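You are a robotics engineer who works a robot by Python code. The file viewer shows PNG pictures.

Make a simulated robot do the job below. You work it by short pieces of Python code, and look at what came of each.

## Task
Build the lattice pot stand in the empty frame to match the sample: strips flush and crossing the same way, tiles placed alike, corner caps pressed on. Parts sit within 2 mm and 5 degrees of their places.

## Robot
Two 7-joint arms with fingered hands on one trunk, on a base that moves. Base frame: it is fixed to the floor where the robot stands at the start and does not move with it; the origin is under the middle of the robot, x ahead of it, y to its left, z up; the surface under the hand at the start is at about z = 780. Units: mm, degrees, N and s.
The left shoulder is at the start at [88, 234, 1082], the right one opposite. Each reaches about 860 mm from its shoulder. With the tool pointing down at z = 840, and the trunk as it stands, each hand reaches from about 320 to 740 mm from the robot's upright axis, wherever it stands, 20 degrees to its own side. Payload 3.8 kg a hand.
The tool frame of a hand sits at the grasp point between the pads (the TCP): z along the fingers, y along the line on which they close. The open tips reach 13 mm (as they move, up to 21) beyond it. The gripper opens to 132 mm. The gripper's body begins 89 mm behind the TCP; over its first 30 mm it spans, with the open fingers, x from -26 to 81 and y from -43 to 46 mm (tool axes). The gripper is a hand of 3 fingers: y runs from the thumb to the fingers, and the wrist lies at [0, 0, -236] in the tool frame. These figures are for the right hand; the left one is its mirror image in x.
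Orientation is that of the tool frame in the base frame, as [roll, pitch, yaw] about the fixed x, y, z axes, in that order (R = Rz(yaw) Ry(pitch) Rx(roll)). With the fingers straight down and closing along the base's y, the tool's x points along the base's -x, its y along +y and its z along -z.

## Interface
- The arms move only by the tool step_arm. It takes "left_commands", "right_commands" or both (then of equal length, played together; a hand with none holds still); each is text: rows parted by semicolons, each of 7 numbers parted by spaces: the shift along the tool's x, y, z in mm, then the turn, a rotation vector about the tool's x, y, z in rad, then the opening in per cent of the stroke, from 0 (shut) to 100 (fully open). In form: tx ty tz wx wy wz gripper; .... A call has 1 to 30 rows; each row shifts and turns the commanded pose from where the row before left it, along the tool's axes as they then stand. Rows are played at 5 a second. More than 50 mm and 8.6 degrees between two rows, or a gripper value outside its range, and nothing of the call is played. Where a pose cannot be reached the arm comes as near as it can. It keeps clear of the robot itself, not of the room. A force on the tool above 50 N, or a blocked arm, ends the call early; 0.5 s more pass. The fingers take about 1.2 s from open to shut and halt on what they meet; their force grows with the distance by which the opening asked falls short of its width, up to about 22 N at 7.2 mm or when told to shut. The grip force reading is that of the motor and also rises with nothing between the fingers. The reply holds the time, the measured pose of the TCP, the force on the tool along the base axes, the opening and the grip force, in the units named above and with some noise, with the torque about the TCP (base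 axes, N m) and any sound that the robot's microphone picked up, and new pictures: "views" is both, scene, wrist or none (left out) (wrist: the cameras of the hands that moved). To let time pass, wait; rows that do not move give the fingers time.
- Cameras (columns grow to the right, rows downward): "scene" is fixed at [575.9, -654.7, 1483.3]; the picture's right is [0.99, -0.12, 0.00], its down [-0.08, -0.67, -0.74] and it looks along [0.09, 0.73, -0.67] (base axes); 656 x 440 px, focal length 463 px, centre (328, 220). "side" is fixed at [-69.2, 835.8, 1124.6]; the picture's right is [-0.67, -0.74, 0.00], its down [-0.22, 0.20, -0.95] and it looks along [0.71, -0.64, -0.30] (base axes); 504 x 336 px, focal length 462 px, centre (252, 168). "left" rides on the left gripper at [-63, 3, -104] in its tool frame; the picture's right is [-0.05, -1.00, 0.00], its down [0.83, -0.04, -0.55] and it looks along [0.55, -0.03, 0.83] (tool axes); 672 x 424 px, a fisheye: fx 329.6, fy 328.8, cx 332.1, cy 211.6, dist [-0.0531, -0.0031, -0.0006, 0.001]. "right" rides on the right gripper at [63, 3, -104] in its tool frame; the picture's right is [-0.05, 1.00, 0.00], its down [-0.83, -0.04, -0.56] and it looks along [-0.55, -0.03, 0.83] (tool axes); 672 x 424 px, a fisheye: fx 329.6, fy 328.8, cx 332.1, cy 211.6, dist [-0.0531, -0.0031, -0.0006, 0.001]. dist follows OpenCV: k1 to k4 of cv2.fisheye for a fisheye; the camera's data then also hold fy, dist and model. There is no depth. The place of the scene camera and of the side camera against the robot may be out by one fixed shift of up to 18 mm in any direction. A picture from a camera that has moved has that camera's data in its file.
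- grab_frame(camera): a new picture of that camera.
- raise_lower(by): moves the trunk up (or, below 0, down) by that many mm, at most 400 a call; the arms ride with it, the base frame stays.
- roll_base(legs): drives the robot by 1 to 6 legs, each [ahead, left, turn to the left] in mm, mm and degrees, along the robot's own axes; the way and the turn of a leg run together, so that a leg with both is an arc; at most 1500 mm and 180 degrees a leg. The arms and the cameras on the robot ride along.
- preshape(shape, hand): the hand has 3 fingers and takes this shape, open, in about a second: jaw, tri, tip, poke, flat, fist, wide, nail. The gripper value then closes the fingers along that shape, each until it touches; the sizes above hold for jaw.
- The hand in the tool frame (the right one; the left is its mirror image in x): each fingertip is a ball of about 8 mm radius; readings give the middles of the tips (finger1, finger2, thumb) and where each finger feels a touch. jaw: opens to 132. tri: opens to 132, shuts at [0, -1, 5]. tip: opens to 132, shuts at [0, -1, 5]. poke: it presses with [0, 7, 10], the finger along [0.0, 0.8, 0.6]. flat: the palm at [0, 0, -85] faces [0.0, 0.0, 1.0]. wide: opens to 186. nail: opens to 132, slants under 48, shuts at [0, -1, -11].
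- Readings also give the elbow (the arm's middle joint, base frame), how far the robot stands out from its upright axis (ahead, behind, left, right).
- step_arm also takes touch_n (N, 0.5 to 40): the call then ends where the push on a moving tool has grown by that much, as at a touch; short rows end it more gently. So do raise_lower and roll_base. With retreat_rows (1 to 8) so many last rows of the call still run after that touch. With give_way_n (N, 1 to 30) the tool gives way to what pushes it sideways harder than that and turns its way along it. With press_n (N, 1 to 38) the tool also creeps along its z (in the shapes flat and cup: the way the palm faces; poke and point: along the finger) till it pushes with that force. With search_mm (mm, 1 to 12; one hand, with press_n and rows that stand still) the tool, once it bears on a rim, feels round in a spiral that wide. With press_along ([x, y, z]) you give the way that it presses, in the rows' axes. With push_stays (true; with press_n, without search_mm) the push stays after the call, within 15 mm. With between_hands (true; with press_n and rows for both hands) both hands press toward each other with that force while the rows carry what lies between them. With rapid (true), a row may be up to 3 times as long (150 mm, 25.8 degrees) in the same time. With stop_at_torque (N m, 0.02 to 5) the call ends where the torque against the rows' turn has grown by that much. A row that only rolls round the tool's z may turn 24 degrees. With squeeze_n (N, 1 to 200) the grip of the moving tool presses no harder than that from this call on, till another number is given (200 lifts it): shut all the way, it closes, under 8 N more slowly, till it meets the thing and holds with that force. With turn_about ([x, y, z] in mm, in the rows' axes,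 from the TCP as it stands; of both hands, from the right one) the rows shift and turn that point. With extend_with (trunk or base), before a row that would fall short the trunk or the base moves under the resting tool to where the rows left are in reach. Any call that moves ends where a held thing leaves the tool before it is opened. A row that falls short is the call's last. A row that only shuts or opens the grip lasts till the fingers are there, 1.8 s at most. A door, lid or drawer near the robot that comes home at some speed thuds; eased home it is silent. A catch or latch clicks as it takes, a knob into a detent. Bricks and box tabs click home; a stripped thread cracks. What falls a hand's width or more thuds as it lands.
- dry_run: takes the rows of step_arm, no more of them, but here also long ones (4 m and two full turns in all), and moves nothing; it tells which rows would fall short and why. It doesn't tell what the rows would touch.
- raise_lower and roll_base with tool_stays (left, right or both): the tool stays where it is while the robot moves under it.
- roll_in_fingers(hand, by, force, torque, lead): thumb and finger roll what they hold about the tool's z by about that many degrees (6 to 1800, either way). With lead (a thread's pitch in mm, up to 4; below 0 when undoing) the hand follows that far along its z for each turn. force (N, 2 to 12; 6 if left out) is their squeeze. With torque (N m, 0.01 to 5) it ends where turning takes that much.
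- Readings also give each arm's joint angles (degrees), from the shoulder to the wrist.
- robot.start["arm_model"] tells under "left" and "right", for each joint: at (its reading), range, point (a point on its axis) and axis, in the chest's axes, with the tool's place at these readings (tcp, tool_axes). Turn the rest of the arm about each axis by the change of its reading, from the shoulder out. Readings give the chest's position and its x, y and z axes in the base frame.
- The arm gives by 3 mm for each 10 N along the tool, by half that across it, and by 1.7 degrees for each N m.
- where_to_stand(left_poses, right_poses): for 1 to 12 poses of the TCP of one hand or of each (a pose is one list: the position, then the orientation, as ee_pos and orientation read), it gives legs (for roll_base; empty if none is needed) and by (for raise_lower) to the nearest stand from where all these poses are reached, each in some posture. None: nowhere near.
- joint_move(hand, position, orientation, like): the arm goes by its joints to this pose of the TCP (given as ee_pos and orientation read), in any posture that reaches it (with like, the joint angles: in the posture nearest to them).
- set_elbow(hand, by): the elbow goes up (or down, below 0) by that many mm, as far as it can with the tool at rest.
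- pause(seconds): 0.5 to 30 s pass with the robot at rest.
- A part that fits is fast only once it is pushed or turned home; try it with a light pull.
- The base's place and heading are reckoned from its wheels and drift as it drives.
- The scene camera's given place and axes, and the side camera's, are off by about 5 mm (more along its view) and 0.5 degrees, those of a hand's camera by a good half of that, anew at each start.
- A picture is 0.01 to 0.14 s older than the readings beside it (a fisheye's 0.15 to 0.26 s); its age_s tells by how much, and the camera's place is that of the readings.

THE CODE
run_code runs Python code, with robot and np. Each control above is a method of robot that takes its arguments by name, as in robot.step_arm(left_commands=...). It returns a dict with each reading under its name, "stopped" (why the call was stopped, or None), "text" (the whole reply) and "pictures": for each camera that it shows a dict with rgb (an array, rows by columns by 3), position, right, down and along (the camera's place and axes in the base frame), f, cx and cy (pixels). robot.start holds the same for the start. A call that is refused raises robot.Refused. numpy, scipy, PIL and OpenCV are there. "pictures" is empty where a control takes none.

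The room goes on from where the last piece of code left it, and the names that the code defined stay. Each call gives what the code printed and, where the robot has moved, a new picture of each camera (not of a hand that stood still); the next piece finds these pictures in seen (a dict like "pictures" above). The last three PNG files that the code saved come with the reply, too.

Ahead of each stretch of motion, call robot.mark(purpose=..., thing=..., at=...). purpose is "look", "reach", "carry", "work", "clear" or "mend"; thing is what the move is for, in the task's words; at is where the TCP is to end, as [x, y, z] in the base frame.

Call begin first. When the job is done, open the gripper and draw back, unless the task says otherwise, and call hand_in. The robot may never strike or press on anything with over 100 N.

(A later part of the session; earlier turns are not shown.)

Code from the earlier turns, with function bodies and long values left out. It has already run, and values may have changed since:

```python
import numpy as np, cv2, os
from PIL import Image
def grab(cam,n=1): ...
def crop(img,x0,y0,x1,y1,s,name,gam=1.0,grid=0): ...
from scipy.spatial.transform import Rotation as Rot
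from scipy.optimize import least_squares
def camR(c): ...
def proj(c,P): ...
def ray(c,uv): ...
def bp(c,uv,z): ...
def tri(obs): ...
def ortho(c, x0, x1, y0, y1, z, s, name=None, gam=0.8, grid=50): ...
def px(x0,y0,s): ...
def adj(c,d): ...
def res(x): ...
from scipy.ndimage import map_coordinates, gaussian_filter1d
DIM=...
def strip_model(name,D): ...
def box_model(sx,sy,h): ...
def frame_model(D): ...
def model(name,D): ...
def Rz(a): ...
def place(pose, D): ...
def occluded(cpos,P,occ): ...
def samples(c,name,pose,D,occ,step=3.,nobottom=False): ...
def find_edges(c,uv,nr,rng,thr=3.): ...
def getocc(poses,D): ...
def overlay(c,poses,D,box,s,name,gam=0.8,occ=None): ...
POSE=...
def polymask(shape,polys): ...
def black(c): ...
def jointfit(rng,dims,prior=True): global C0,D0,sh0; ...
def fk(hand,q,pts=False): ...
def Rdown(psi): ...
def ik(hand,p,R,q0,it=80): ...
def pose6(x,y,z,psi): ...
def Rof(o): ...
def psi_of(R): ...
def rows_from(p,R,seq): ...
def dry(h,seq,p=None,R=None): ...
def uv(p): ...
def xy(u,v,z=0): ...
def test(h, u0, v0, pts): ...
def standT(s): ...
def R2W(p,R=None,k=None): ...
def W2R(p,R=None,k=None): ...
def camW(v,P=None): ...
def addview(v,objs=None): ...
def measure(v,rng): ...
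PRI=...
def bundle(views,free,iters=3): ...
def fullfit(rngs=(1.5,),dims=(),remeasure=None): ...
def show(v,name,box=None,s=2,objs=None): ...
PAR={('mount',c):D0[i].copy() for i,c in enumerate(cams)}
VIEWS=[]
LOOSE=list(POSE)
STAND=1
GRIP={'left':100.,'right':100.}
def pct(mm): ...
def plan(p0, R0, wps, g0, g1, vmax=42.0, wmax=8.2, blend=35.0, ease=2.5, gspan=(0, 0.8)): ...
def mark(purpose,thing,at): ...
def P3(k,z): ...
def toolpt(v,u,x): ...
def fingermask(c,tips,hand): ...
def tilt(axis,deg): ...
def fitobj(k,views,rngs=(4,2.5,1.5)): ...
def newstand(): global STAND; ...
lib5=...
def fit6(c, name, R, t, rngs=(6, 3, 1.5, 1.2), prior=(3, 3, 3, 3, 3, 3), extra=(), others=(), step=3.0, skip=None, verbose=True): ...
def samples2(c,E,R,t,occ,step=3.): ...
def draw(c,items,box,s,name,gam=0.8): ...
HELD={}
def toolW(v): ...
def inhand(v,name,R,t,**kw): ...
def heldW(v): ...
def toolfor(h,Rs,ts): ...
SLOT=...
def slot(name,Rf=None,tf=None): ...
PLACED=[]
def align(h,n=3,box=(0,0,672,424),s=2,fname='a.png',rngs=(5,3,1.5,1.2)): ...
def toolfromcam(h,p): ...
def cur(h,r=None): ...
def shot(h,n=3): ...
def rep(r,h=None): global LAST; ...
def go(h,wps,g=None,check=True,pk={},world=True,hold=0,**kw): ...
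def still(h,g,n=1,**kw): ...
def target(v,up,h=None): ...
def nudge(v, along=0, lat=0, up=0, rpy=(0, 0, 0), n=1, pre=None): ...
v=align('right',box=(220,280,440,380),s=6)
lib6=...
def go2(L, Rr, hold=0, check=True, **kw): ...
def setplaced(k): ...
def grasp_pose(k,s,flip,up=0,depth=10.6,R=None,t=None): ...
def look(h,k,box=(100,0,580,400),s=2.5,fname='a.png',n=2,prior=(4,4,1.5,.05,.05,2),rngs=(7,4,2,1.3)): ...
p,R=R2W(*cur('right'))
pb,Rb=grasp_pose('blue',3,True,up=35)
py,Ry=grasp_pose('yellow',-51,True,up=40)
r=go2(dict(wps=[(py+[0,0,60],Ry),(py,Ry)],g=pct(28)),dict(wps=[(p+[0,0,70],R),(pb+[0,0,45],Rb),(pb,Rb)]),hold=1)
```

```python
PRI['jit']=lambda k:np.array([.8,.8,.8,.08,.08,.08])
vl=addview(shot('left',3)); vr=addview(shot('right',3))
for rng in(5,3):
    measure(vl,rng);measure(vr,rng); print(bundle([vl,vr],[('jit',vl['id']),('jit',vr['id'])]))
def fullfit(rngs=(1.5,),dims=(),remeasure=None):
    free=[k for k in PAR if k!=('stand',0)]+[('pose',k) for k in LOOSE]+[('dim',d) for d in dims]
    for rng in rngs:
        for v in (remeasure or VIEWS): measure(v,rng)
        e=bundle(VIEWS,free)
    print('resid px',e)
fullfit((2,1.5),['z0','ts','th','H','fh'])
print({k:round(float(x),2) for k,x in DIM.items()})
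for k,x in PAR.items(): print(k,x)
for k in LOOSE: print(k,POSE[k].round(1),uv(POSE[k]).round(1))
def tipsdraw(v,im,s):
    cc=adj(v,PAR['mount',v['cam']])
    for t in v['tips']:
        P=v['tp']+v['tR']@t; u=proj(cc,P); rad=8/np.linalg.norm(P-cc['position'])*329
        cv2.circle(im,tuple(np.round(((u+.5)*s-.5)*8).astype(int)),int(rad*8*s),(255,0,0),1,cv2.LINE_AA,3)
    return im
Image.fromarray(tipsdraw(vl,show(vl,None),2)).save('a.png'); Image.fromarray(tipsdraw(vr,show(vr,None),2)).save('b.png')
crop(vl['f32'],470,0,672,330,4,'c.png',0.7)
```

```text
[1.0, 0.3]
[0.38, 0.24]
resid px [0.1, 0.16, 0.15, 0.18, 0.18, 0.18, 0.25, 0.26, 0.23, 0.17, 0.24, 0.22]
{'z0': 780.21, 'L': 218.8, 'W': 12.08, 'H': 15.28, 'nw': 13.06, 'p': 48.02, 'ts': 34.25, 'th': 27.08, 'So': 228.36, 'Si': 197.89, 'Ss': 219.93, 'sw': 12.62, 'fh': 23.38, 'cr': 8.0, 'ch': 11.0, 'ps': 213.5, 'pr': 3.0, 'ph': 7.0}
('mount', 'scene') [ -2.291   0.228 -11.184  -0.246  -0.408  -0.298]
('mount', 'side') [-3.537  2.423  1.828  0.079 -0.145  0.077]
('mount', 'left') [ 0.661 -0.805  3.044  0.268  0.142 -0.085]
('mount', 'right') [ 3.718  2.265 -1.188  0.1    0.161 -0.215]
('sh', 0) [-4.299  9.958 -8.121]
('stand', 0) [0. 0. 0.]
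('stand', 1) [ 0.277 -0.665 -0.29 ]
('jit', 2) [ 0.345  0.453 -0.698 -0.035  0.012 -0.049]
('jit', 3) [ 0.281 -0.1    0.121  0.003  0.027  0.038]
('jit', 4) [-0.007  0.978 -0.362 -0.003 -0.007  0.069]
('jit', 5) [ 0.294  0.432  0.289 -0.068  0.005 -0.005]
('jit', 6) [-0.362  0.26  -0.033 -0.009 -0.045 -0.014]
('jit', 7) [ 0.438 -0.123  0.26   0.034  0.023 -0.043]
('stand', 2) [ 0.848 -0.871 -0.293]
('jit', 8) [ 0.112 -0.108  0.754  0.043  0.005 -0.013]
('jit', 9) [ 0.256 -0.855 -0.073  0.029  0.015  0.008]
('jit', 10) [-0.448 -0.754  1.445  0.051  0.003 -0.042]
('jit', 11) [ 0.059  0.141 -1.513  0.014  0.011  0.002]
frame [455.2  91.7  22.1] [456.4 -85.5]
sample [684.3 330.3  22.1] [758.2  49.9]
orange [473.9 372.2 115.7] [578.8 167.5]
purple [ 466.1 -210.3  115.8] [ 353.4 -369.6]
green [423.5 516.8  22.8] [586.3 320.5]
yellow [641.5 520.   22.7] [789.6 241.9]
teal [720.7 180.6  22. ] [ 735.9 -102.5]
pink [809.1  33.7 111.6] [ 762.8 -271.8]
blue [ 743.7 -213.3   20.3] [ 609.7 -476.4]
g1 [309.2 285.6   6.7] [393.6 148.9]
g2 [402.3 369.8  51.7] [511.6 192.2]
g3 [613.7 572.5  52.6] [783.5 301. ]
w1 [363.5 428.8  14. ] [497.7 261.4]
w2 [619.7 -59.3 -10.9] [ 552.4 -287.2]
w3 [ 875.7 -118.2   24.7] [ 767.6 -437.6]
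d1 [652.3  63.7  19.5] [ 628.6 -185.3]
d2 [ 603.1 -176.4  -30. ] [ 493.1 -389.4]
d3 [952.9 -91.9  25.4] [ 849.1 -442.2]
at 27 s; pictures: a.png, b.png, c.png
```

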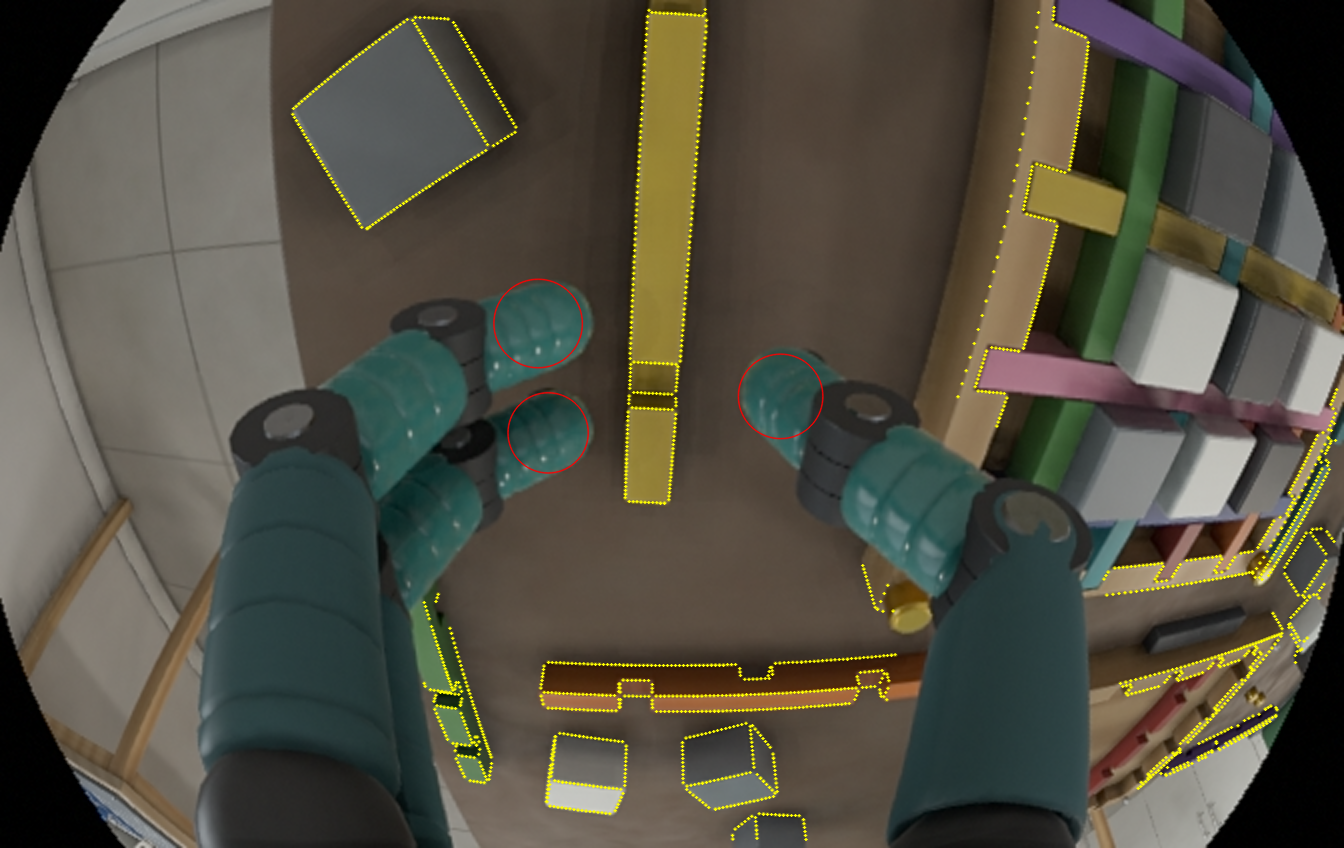

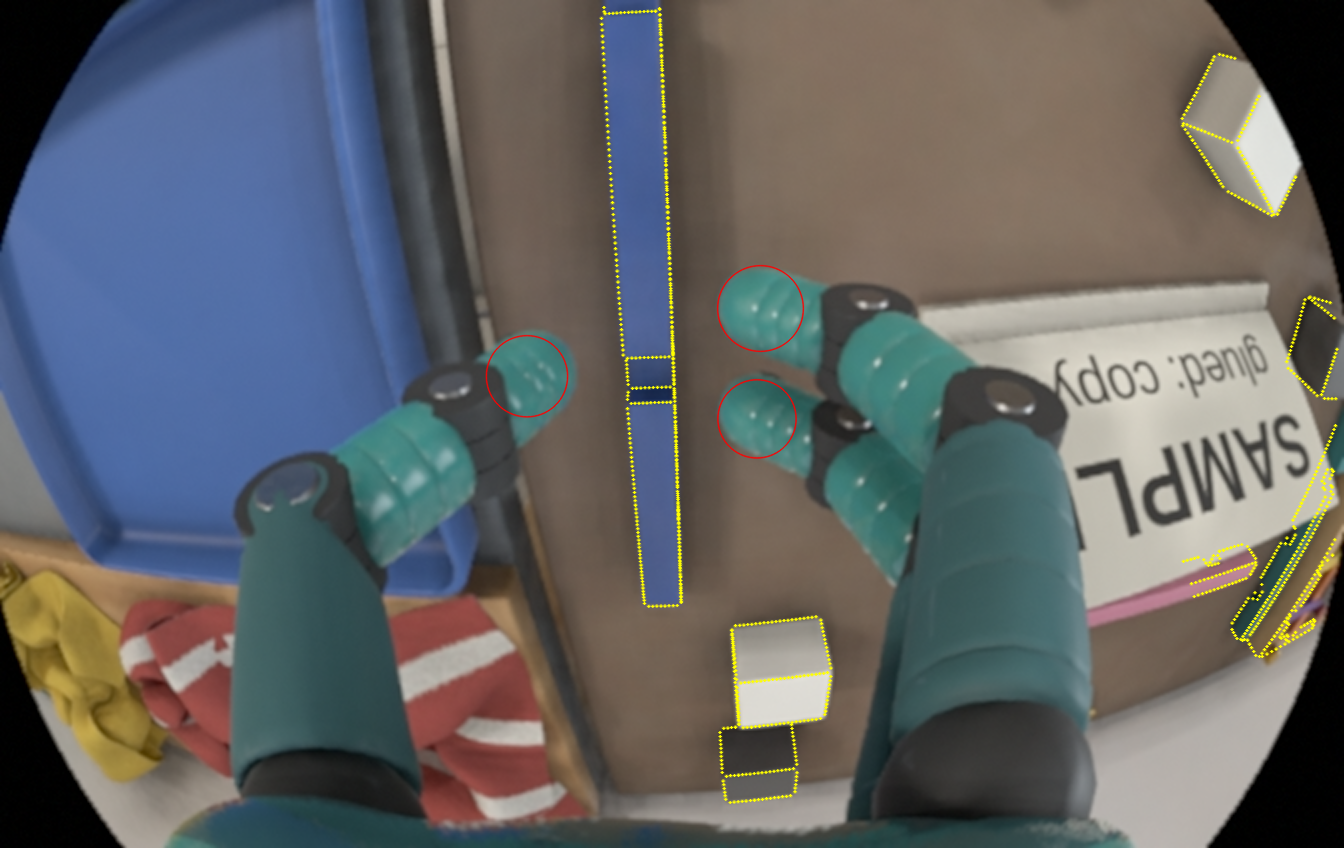

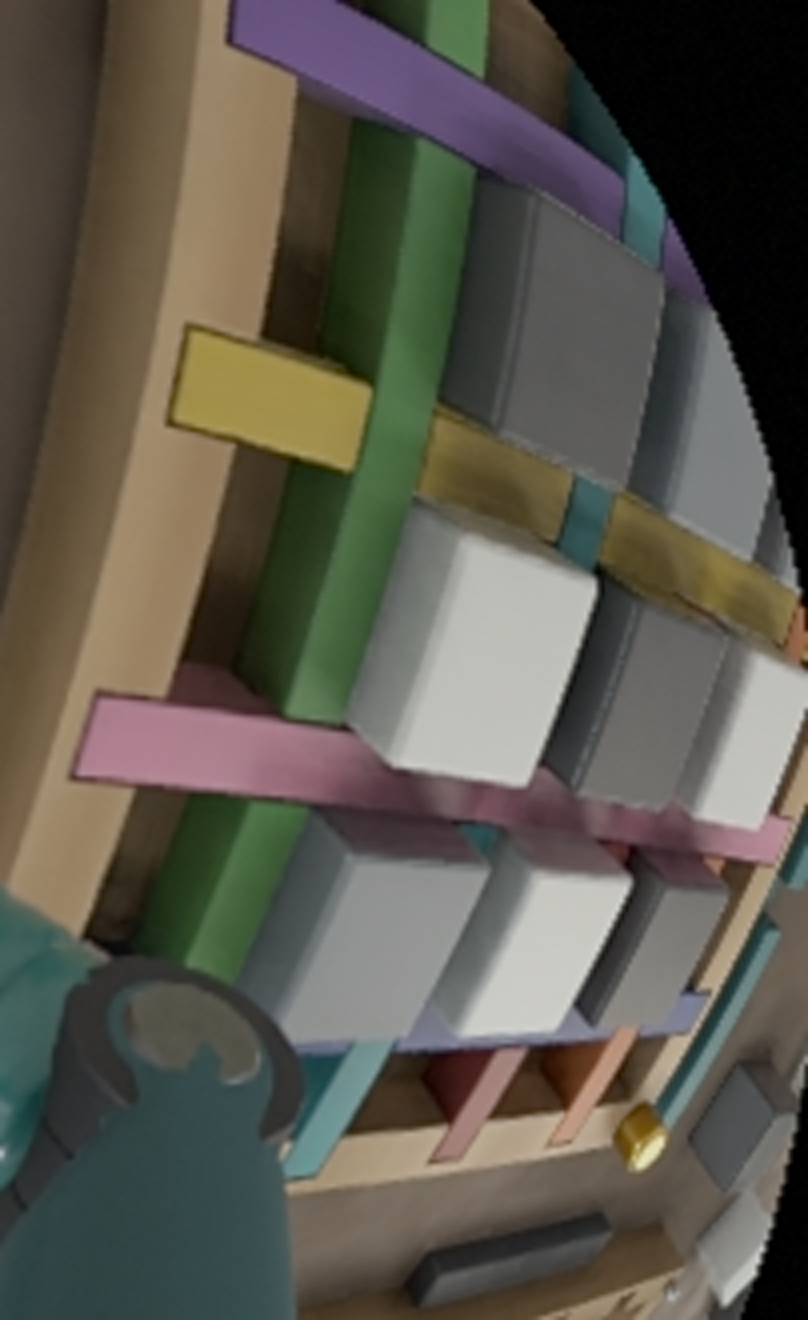

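```python
def pick(h,k,s,flip,v=None,depth=10.0,tl=None,dy=0,sq=14):
    v=v or look(h,k,fname=None)
    R,t=v['obj']; pg,Rg=grasp_pose(k,s,flip,depth=depth,R=R,t=t)
    if tl is not None:
        ball=pg-[0,0,4.8]; Rg=tl@Rg; pg=ball-Rg[:,2]*4.8
    pg=pg+Rg[:,1]*dy
    mark('reach',k+' strip',pg)
    r=go(h,[(pg,Rg)],pk=dict(vmax=12,ease=1.5),touch_n=4)
    if r is None or r['stopped']: return None
    r=still(h,0,2,squeeze_n=sq); print(r[h+'_fingertips'])
    w=shot(h,3); Rs,ts=inhand(w,k,R,t,rngs=(8,5,3,1.5,1.2),prior=(3,3,2,1.5,1,2))
    draw(camW(w),[(k,Rs,ts)],(220,0,440,400),3,'a.png'); return w
w=pick('left','yellow',-51,True)
```

```text
fit yellow 195 res 0.16 d [ 0.039 -0.497  1.532 -0.     0.003 -0.03 ] sd [0.171 0.067 0.354 0.05  0.05  0.079]
t 29.2 stopped None
  left F [0.7, -0.5, 0.4] mean None T [0.02, 0.0, -0.03] w 27.0 gf 0.1 touch None q [95.1, 68.1, -69.6, 76.5, -90.0, 83.2, -59.4]
  rows 5 uvz [737.4 239.6 795. ] psi 202.5 err [-0.68 -1.52 -1.52] [ 0.11 -0.02 -0.13]
t 30.8 stopped None
  left F [-0.3, -0.6, 0.1] mean [-0.02, -0.06, 0.23] T [0.01, 0.01, -0.03] w 7.6 gf 13.6 touch [[-11.9, 5.0, 5.7], [10.9, 5.9, 4.2], [0.3, -6.6, 3.7]] q [95.1, 68.2, -69.6, 76.5, -90.0, 83.2, -59.4]
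[[-11.8, 11.2, 4.9], [11.7, 10.4, 5.0], [0.1, -12.7, 4.1]]
fit yellow 181 res 0.16 d [-0.829 -2.698 -1.076 -0.531  0.477  0.427] sd [0.457 0.295 0.624 1.11  0.349 0.061]
in hand t [-51.406  -1.495  14.81 ] x axis [-1.     0.009  0.01 ] z axis [-0.01   0.011 -1.   ] world rpy [-0.53   0.482 23.075]
at 31 s; pictures: scene, left, side, a.png
```

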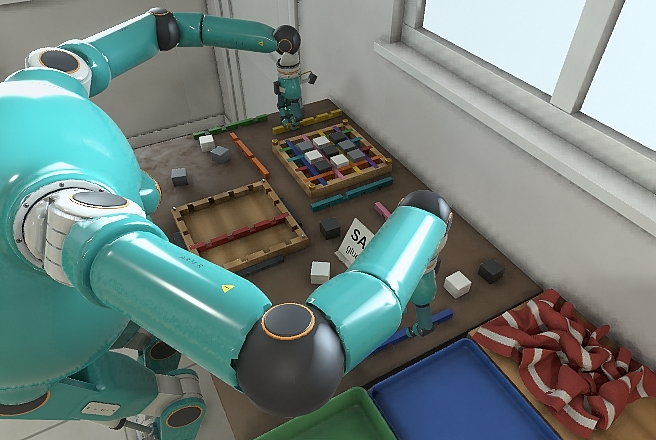

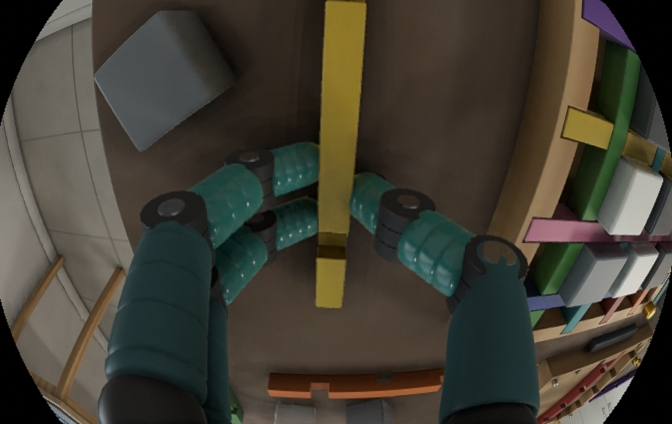

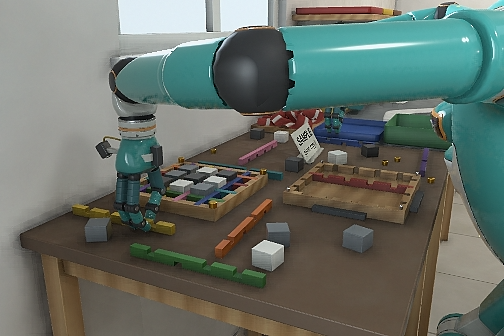

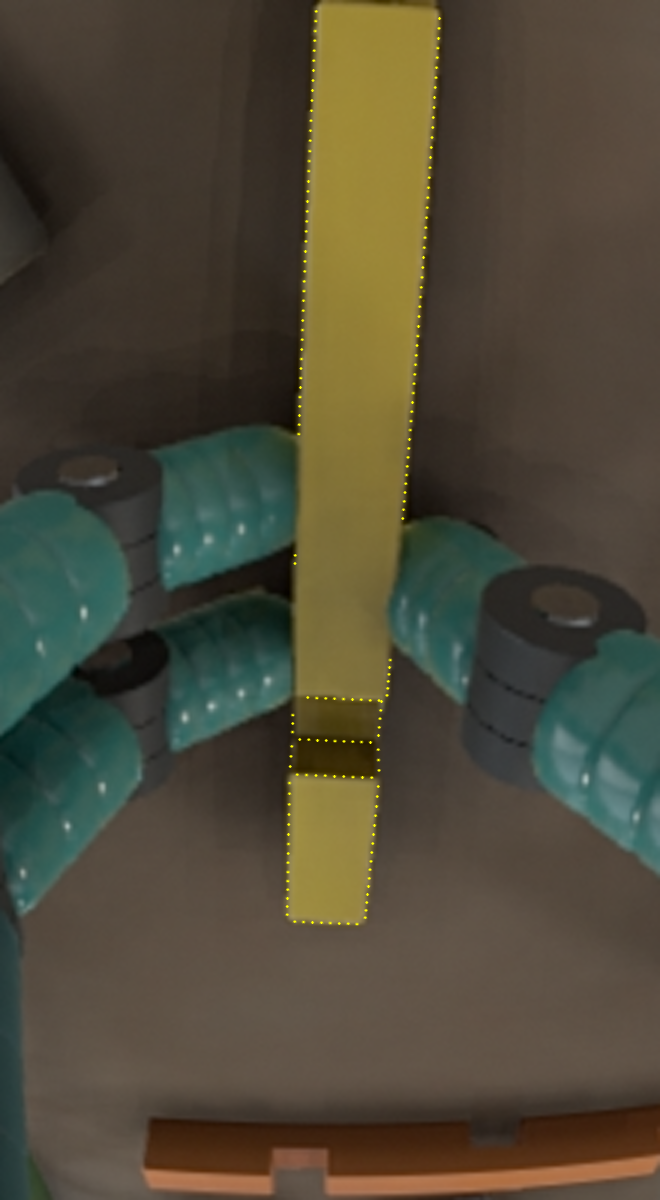

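```python
lib5=lib5.replace("ok=(u[:,0]>3)&(u[:,0]<w-4)&(u[:,1]>3)","ok=(u[:,0]>3)&(u[:,0]<w-4)&(u[:,1]>0.3)")
_H=HELD;_S=SLOT;exec(lib5);HELD=_H;SLOT=_S
def find_edges(c,uv_,nr,rng,thr=3.):
    im=c.get('f32',c['rgb']).astype(np.float32)
    s=np.arange(-rng-2,rng+2.01,0.25); tg=np.c_[nr[:,1],-nr[:,0]]; pr=0
    for k in(-0.8,0,0.8):
        Q=uv_[:,None]+nr[:,None]*s[None,:,None]+k*tg[:,None]
        pr=pr+cv2.remap(im,Q[...,0].astype(np.float32),Q[...,1].astype(np.float32),cv2.INTER_CUBIC,borderMode=cv2.BORDER_REPLICATE)/3
    g=np.linalg.norm(gaussian_filter1d(pr,2.2,axis=1,order=1),axis=2)*4
    pk=np.zeros_like(g,bool); pk[:,1:-1]=(g[:,1:-1]>=g[:,:-2])&(g[:,1:-1]>g[:,2:]); pk&=(np.abs(s)<=rng)[None]
    sc=np.where(pk,np.sqrt(g)*np.exp(-0.5*(s/(rng*0.7))**2)[None],0); j=np.clip(sc.argmax(1),1,len(s)-2); i=np.arange(len(j))
    a,b,d=g[i,j-1],g[i,j],g[i,j+1]; off=s[j]+0.25*0.5*(a-d)/np.minimum(a-2*b+d,-1e-6)
    ok=(sc.max(1)>0)&(b>thr)
    return uv_+nr*off[:,None],ok,b
Rs,ts=heldW(w); Rs=Rz(psi_of(Rs))
Rs,ts=inhand(w,'yellow',Rs,ts,rngs=(3,2,1.5,1.2),prior=(3,3,2,1,.1,2))
draw(camW(w),[('yellow',Rs,ts)],(290,0,400,40),10,'b.png')
def carry(h,via,up=12,lift=50,pk={}):
    k=HELD[h][0]; Rg,tg=slot(k); ph,Rh=toolfor(h,Rg,tg+[0,0,DIM['H']+up]); p,R=R2W(*cur(h))
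    wps=[(p+[0,0,lift],R)]+via(p,R,ph,Rh)+[(ph+[0,0,30],Rh),(ph,Rh)]
    mark('carry',k+' strip',ph-[0,0,DIM['H']+up])
    return go(h,wps,hold=2,pk=pk)
r=carry('left',lambda p,R,ph,Rh:[(xy(660,150,880),Rz(18)@R)],up=6)
if r: v=align('left')
```

```text
fit yellow 193 res 0.19 d [ 0.167  0.091  0.608 -0.249  0.027  0.007] sd [0.115 0.223 0.234 0.842 0.097 0.062]
in hand t [-51.574  -1.402  14.203] x axis [-1.     0.009  0.002] z axis [-0.002  0.006 -1.   ] world rpy [-0.249  0.027 23.082]
t 34.5 stopped None
  left F [0.2, 0.5, 0.4] mean [0.12, -0.16, 0.04] T [-0.02, 0.01, -0.01] w 6.5 gf 13.8 touch [[-12.2, 5.3, 5.0], [11.9, 5.0, 5.4], [-0.3, -7.6, 3.8]] q [113.6, 31.0, -77.0, 115.1, -91.1, 87.4, 108.4]
  rows 17 uvz [ 479.1 -136.5  825.7] psi 291.6 err [0.25 0.66 1.99] [-0.23  0.24  0.07]
fit yellow 198 res 0.23 d [ 0.063 -0.663 -1.543 -1.333  1.217 -0.237] sd [0.142 0.323 0.512 1.231 0.377 0.064]
in hand t [-51.639  -2.073  15.742] x axis [-1.     0.005  0.023] z axis [-0.023  0.029 -0.999] world rpy [ -1.029   1.341 111.89 ]
fit frame 387 res 0.30 d [ 0.911  0.555  1.714 -0.075 -0.002 -0.193] sd [0.153 0.103 0.091 0.089 0.116 0.057]
strip vs slot: along,lat,up [ 0.039 -0.095 19.891] roll,pitch,yaw [-1.027  1.267  0.017] ends lat [-0.125 -0.065]
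at 34 s; pictures: scene, left, side, b.png, a.png
```

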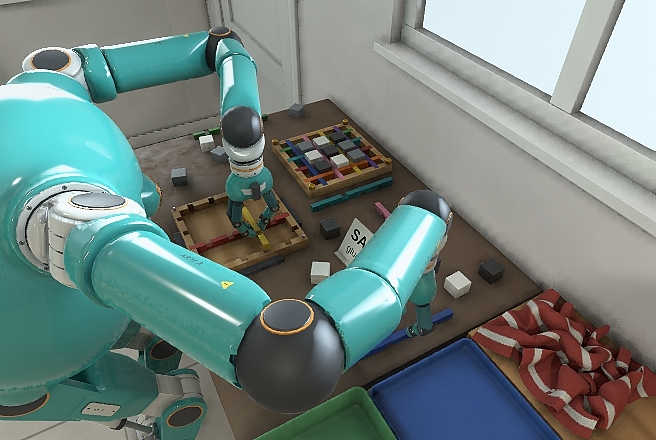

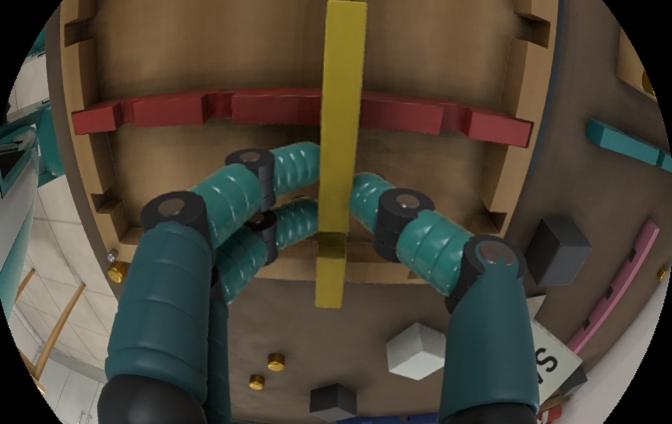

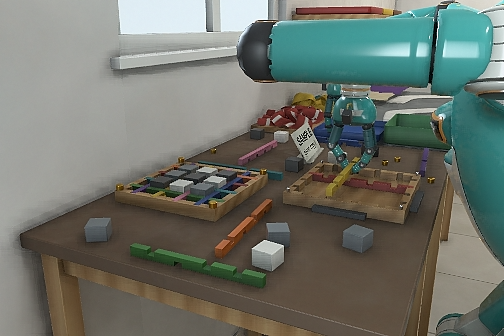

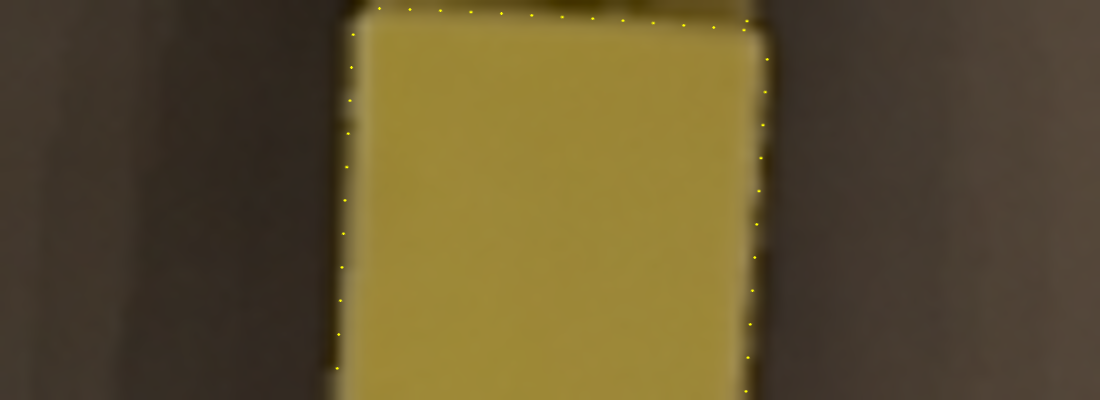

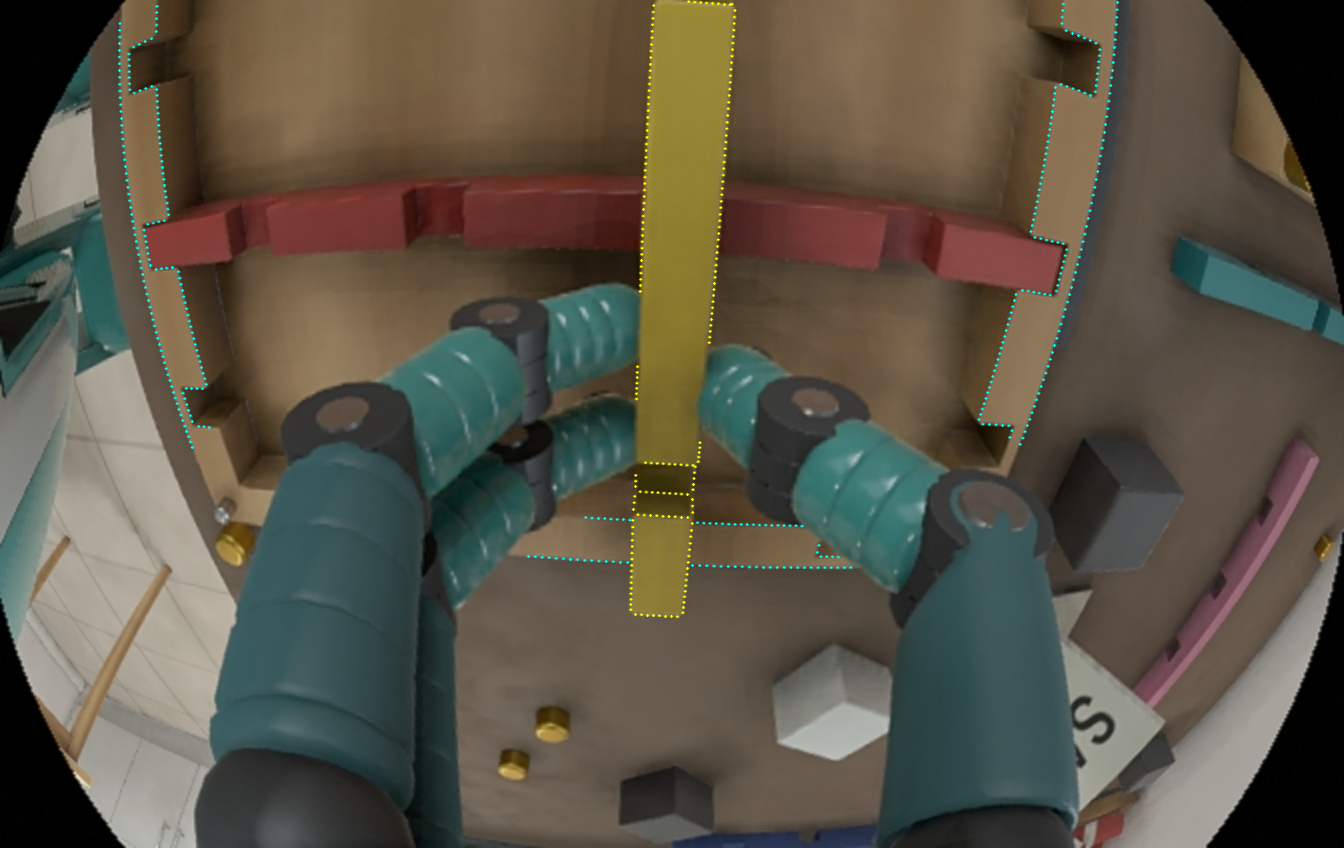

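```python
HOV=[v]
def fitdims(v,dims):
    c=camW(v); Rs,ts,Rf,tf=v['fit']; oth=[(Rs,ts,model(HELD[v['cam']][0],DIM)[1])]
    E,B=model('frame',DIM); idx,fr,u,nr=samples2(c,E,Rf,tf,[(Rf,tf,B)]+oth,2.); m,ok,b=find_edges(c,u,nr,1.8); idx,fr,m,nr,u=idx[ok],fr[ok],m[ok],nr[ok],u[ok]
    def f(x):
        D=dict(DIM); D.update({d:DIM[d]+a for d,a in zip(dims,x[6:])}); E=model('frame',D)[0]
        X=(E[idx,:3]+(E[idx,3:]-E[idx,:3])*fr[:,None])@(Rf@Rot.from_rotvec(np.radians(x[3:6])).as_matrix()).T+tf+Rf@x[:3]
        return np.r_[((proj(c,X)-m)*nr).sum(1),x[3:5]*3]
    s=least_squares(f,np.zeros(6+len(dims)),loss='cauchy',f_scale=0.4); print(s.x[:6],{d:round(DIM[d]+a,2) for d,a in zip(dims,s.x[6:])},np.median(np.abs(s.fun)))
    r0=f(np.zeros(6+len(dims)))[:-2]
    im=cv2.resize(v['rgb'],None,fx=2,fy=2)
    for a,n_,e in zip(u,nr,r0): cv2.line(im,tuple((a*2+.5).astype(int)),tuple((a*2+.5-n_*e*20).astype(int)),(0,255,255),1)
    Image.fromarray(im).save('a.png')
fitdims(v,['So','Si','Ss','sw'])
Rs,ts=heldW(w)
HELD['left']=('yellow',)+tuple(HELD['left'][1:])
Rs,ts=inhand(w,'yellow',Rz(psi_of(Rs)),ts,rngs=(3,2,1.5,1.2),prior=(3,3,3,.3,.05,2))
H0=HELD['left']
crop(np.hstack([w['f32'][0:320,305:375],v['f32'][0:320,305:375]]),0,0,140,320,4,'b.png')
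```

```text
[-0.05  -0.007  0.141 -0.033 -0.05  -0.001] {'So': np.float64(227.63), 'Si': np.float64(197.99), 'Ss': np.float64(220.27), 'sw': np.float64(13.04)} 0.07663628175714185
fit yellow 193 res 0.18 d [-0.063  0.731  1.557 -0.017  0.007  0.256] sd [0.114 0.089 0.213 0.295 0.05  0.062]
in hand t [-51.575  -1.34   14.186] x axis [-1.     0.009  0.002] z axis [-0.002  0.002 -1.   ] world rpy [-0.017  0.007 23.081]
at 34 s; pictures: a.png, b.png
```

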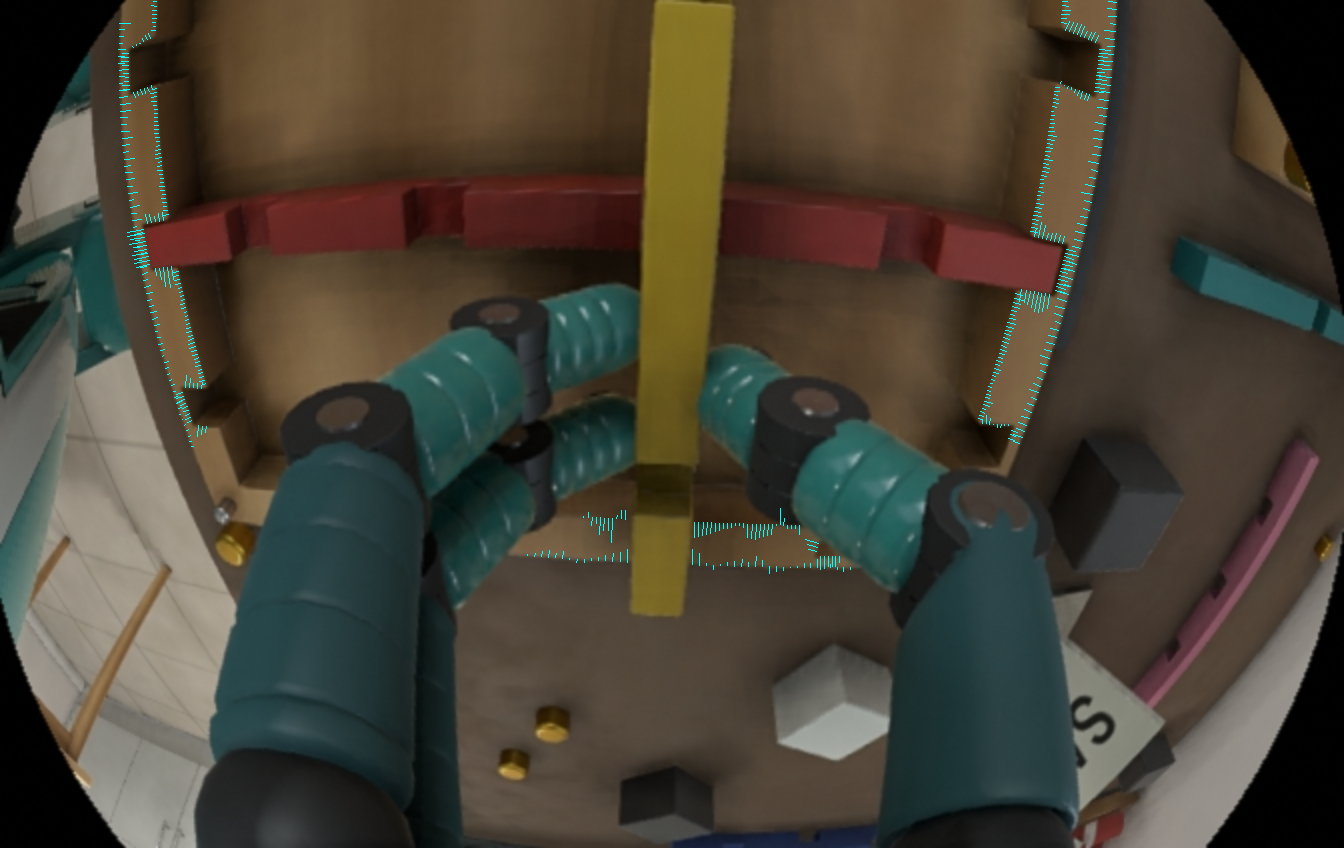

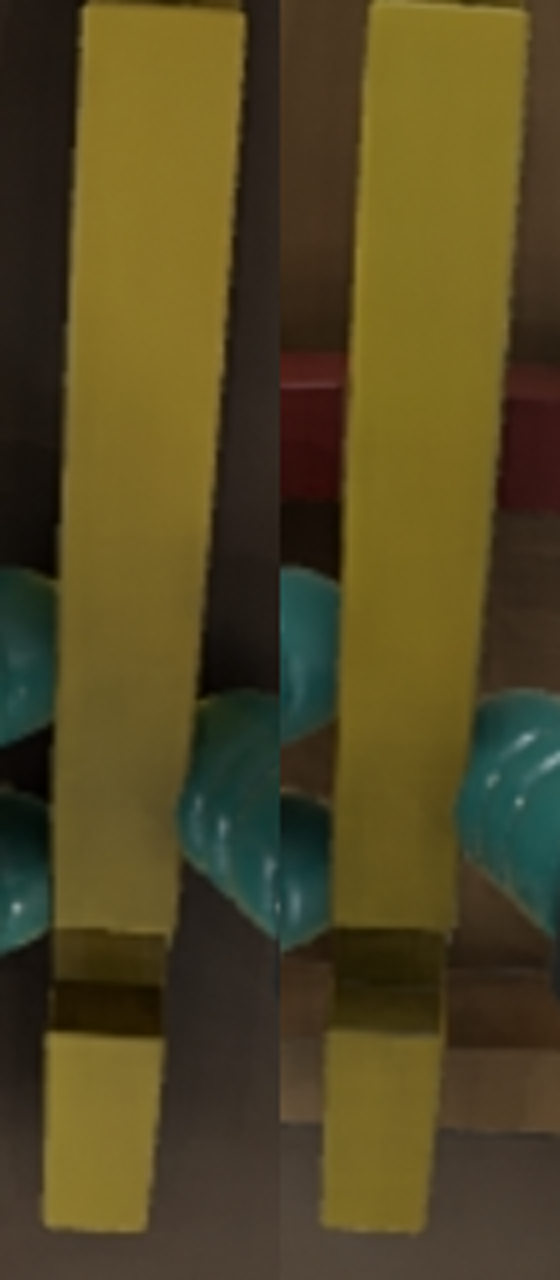

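```python
DIM.update(So=227.8,Si=198.,Ss=220.1,sw=13.,L=219.,W=12.,nw=13.,H=15.1,p=48.,fh=23.2)
def align(h,n=3,box=(0,0,672,424),s=2,fname='a.png',rngs=(5,3,1.5,1.2),prior=(1,1,.25,.4,.1,1),v=None):
    v=v or shot(h,n); c=camW(v); name=HELD[h][0]
    Rs,ts=heldW(v); Rf,tf=place(POSE['frame'],DIM)
    oth=[(*place(POSE[k],DIM),model(k,DIM)[1]) for k in PLACED]
    Rs,ts=inhand(v,name,Rs,ts,rngs=rngs,prior=prior)
    Rf,tf=fit6(c,'frame',Rf,tf,rngs=(7,)+rngs,prior=(3,3,2,.15,.15,1),others=[(Rs,ts,model(name,DIM)[1])]+oth)
    Rg,tg=slot(name,Rf,tf); d=Rg.T@(ts-tg); e=Rot.from_matrix(Rg.T@Rs).as_euler('xyz',degrees=True)
    print('STRIP vs SLOT along,lat,up',d,'roll,pitch,yaw',e,'ends lat',d[1]+np.array([-1,1])*104*np.radians(e[2]))
    if fname: draw(c,[(name,Rs,ts),('frame',Rf,tf)],box,s,fname)
    v['fit']=(Rs,ts,Rf,tf); v['d']=d; v['e']=e; return v
Rs,ts=heldW(w); Rs,ts=inhand(w,'yellow',Rz(psi_of(Rs)),ts,rngs=(3,2,1.5,1.2),prior=(3,3,3,.3,.05,2))
v=align('left',v=v,fname=None)
def relW(v):
    Rs,ts,Rf,tf=v['fit']; R0,t0=place(POSE['frame'],DIM); return R0@Rf.T@Rs,t0+R0@Rf.T@(ts-tf)
s2=shot('side',4); c=camW(s2); Rs,ts=relW(v)
draw(c,[('yellow',Rs,ts),('frame',*place(POSE['frame'],DIM))],(300,150,390,215),14,'a.png');
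```

```text
fit yellow 191 res 0.17 d [ 0.015  0.006  0.314 -0.02   0.004  0.002] sd [0.115 0.088 0.209 0.295 0.05  0.061]
in hand t [-51.59   -1.334  13.872] x axis [-1.     0.009  0.002] z axis [-0.002  0.002 -1.   ] world rpy [-0.02   0.004 23.083]
fit yellow 194 res 0.29 d [ 0.242 -0.269 -0.097 -0.004  0.012 -0.213] sd [0.125 0.11  0.175 0.387 0.092 0.065]
in hand t [-51.834  -1.6    13.969] x axis [-1.     0.006  0.002] z axis [-0.002  0.002 -1.   ] world rpy [  0.531   0.116 111.923]
fit frame 388 res 0.10 d [ 0.873  0.534  2.003 -0.078 -0.037 -0.195] sd [0.122 0.089 0.076 0.072 0.09  0.049]
STRIP vs SLOT along,lat,up [ 0.254  0.29  21.358] roll,pitch,yaw [0.568 0.038 0.052] ends lat [0.194 0.385]
at 34 s; pictures: a.png
```

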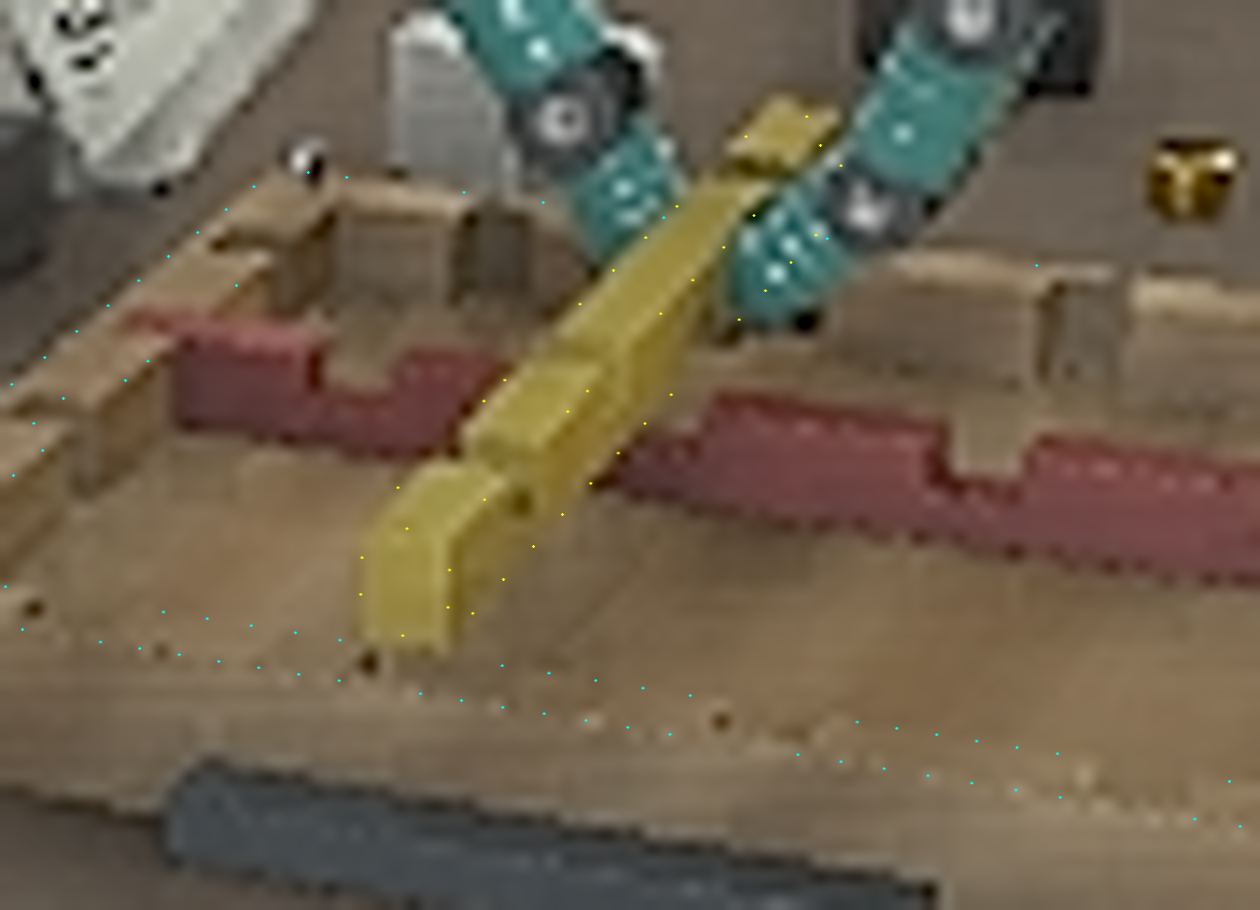

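```python
mark('work','yellow strip',target(v,0)[0])
r=robot.step_arm(left_commands=nudge(v,-0.15,-0.2,-10.5,(0,0,0),n=7)+'; 0 0 0 0 0 0 0',touch_n=2.5); rep(r,'left')
v0=v; v=align('left',fname=None)
crop(np.hstack([v0['f32'][0:320,290:390],v['f32'][0:320,290:390]]),0,0,200,320,4,'b.png')
s2=shot('side',3); Rs,ts=relW(v)
draw(camW(s2),[('yellow',Rs,ts),('frame',*place(POSE['frame'],DIM))],(300,150,390,215),14,'a.png');
```

```text
t 36.5 stopped stopped in row 8 (left hand): the force on the tool changed by as much as was asked; the commanded pose now lies on the row's line, as far along as the tool got
  left F [0.8, -0.5, 0.6] mean None T [0.0, 0.04, 0.01] w 6.5 gf 14.4 touch [[-11.4, 5.3, 5.3], [11.2, 4.4, 5.0], [0.2, -7.1, 4.4]] q [113.0, 30.7, -77.6, 114.8, -92.0, 87.0, 108.2]
fit yellow 193 res 0.20 d [ 0.056 -0.085 -0.154 -0.026 -0.023 -0.128] sd [0.136 0.108 0.176 0.384 0.09  0.063]
in hand t [-51.891  -1.686  14.124] x axis [-1.     0.003  0.002] z axis [-0.002  0.003 -1.   ] world rpy [  0.546   0.088 111.76 ]
fit frame 390 res 0.10 d [ 0.618  0.492 -0.197 -0.051  0.014 -0.123] sd [0.12  0.094 0.074 0.071 0.084 0.051]
STRIP vs SLOT along,lat,up [ 0.106 -0.802 15.52 ] roll,pitch,yaw [ 0.532  0.037 -0.182] ends lat [-0.472 -1.133]
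at 37 s; pictures: scene, left, side, b.png, a.png
```

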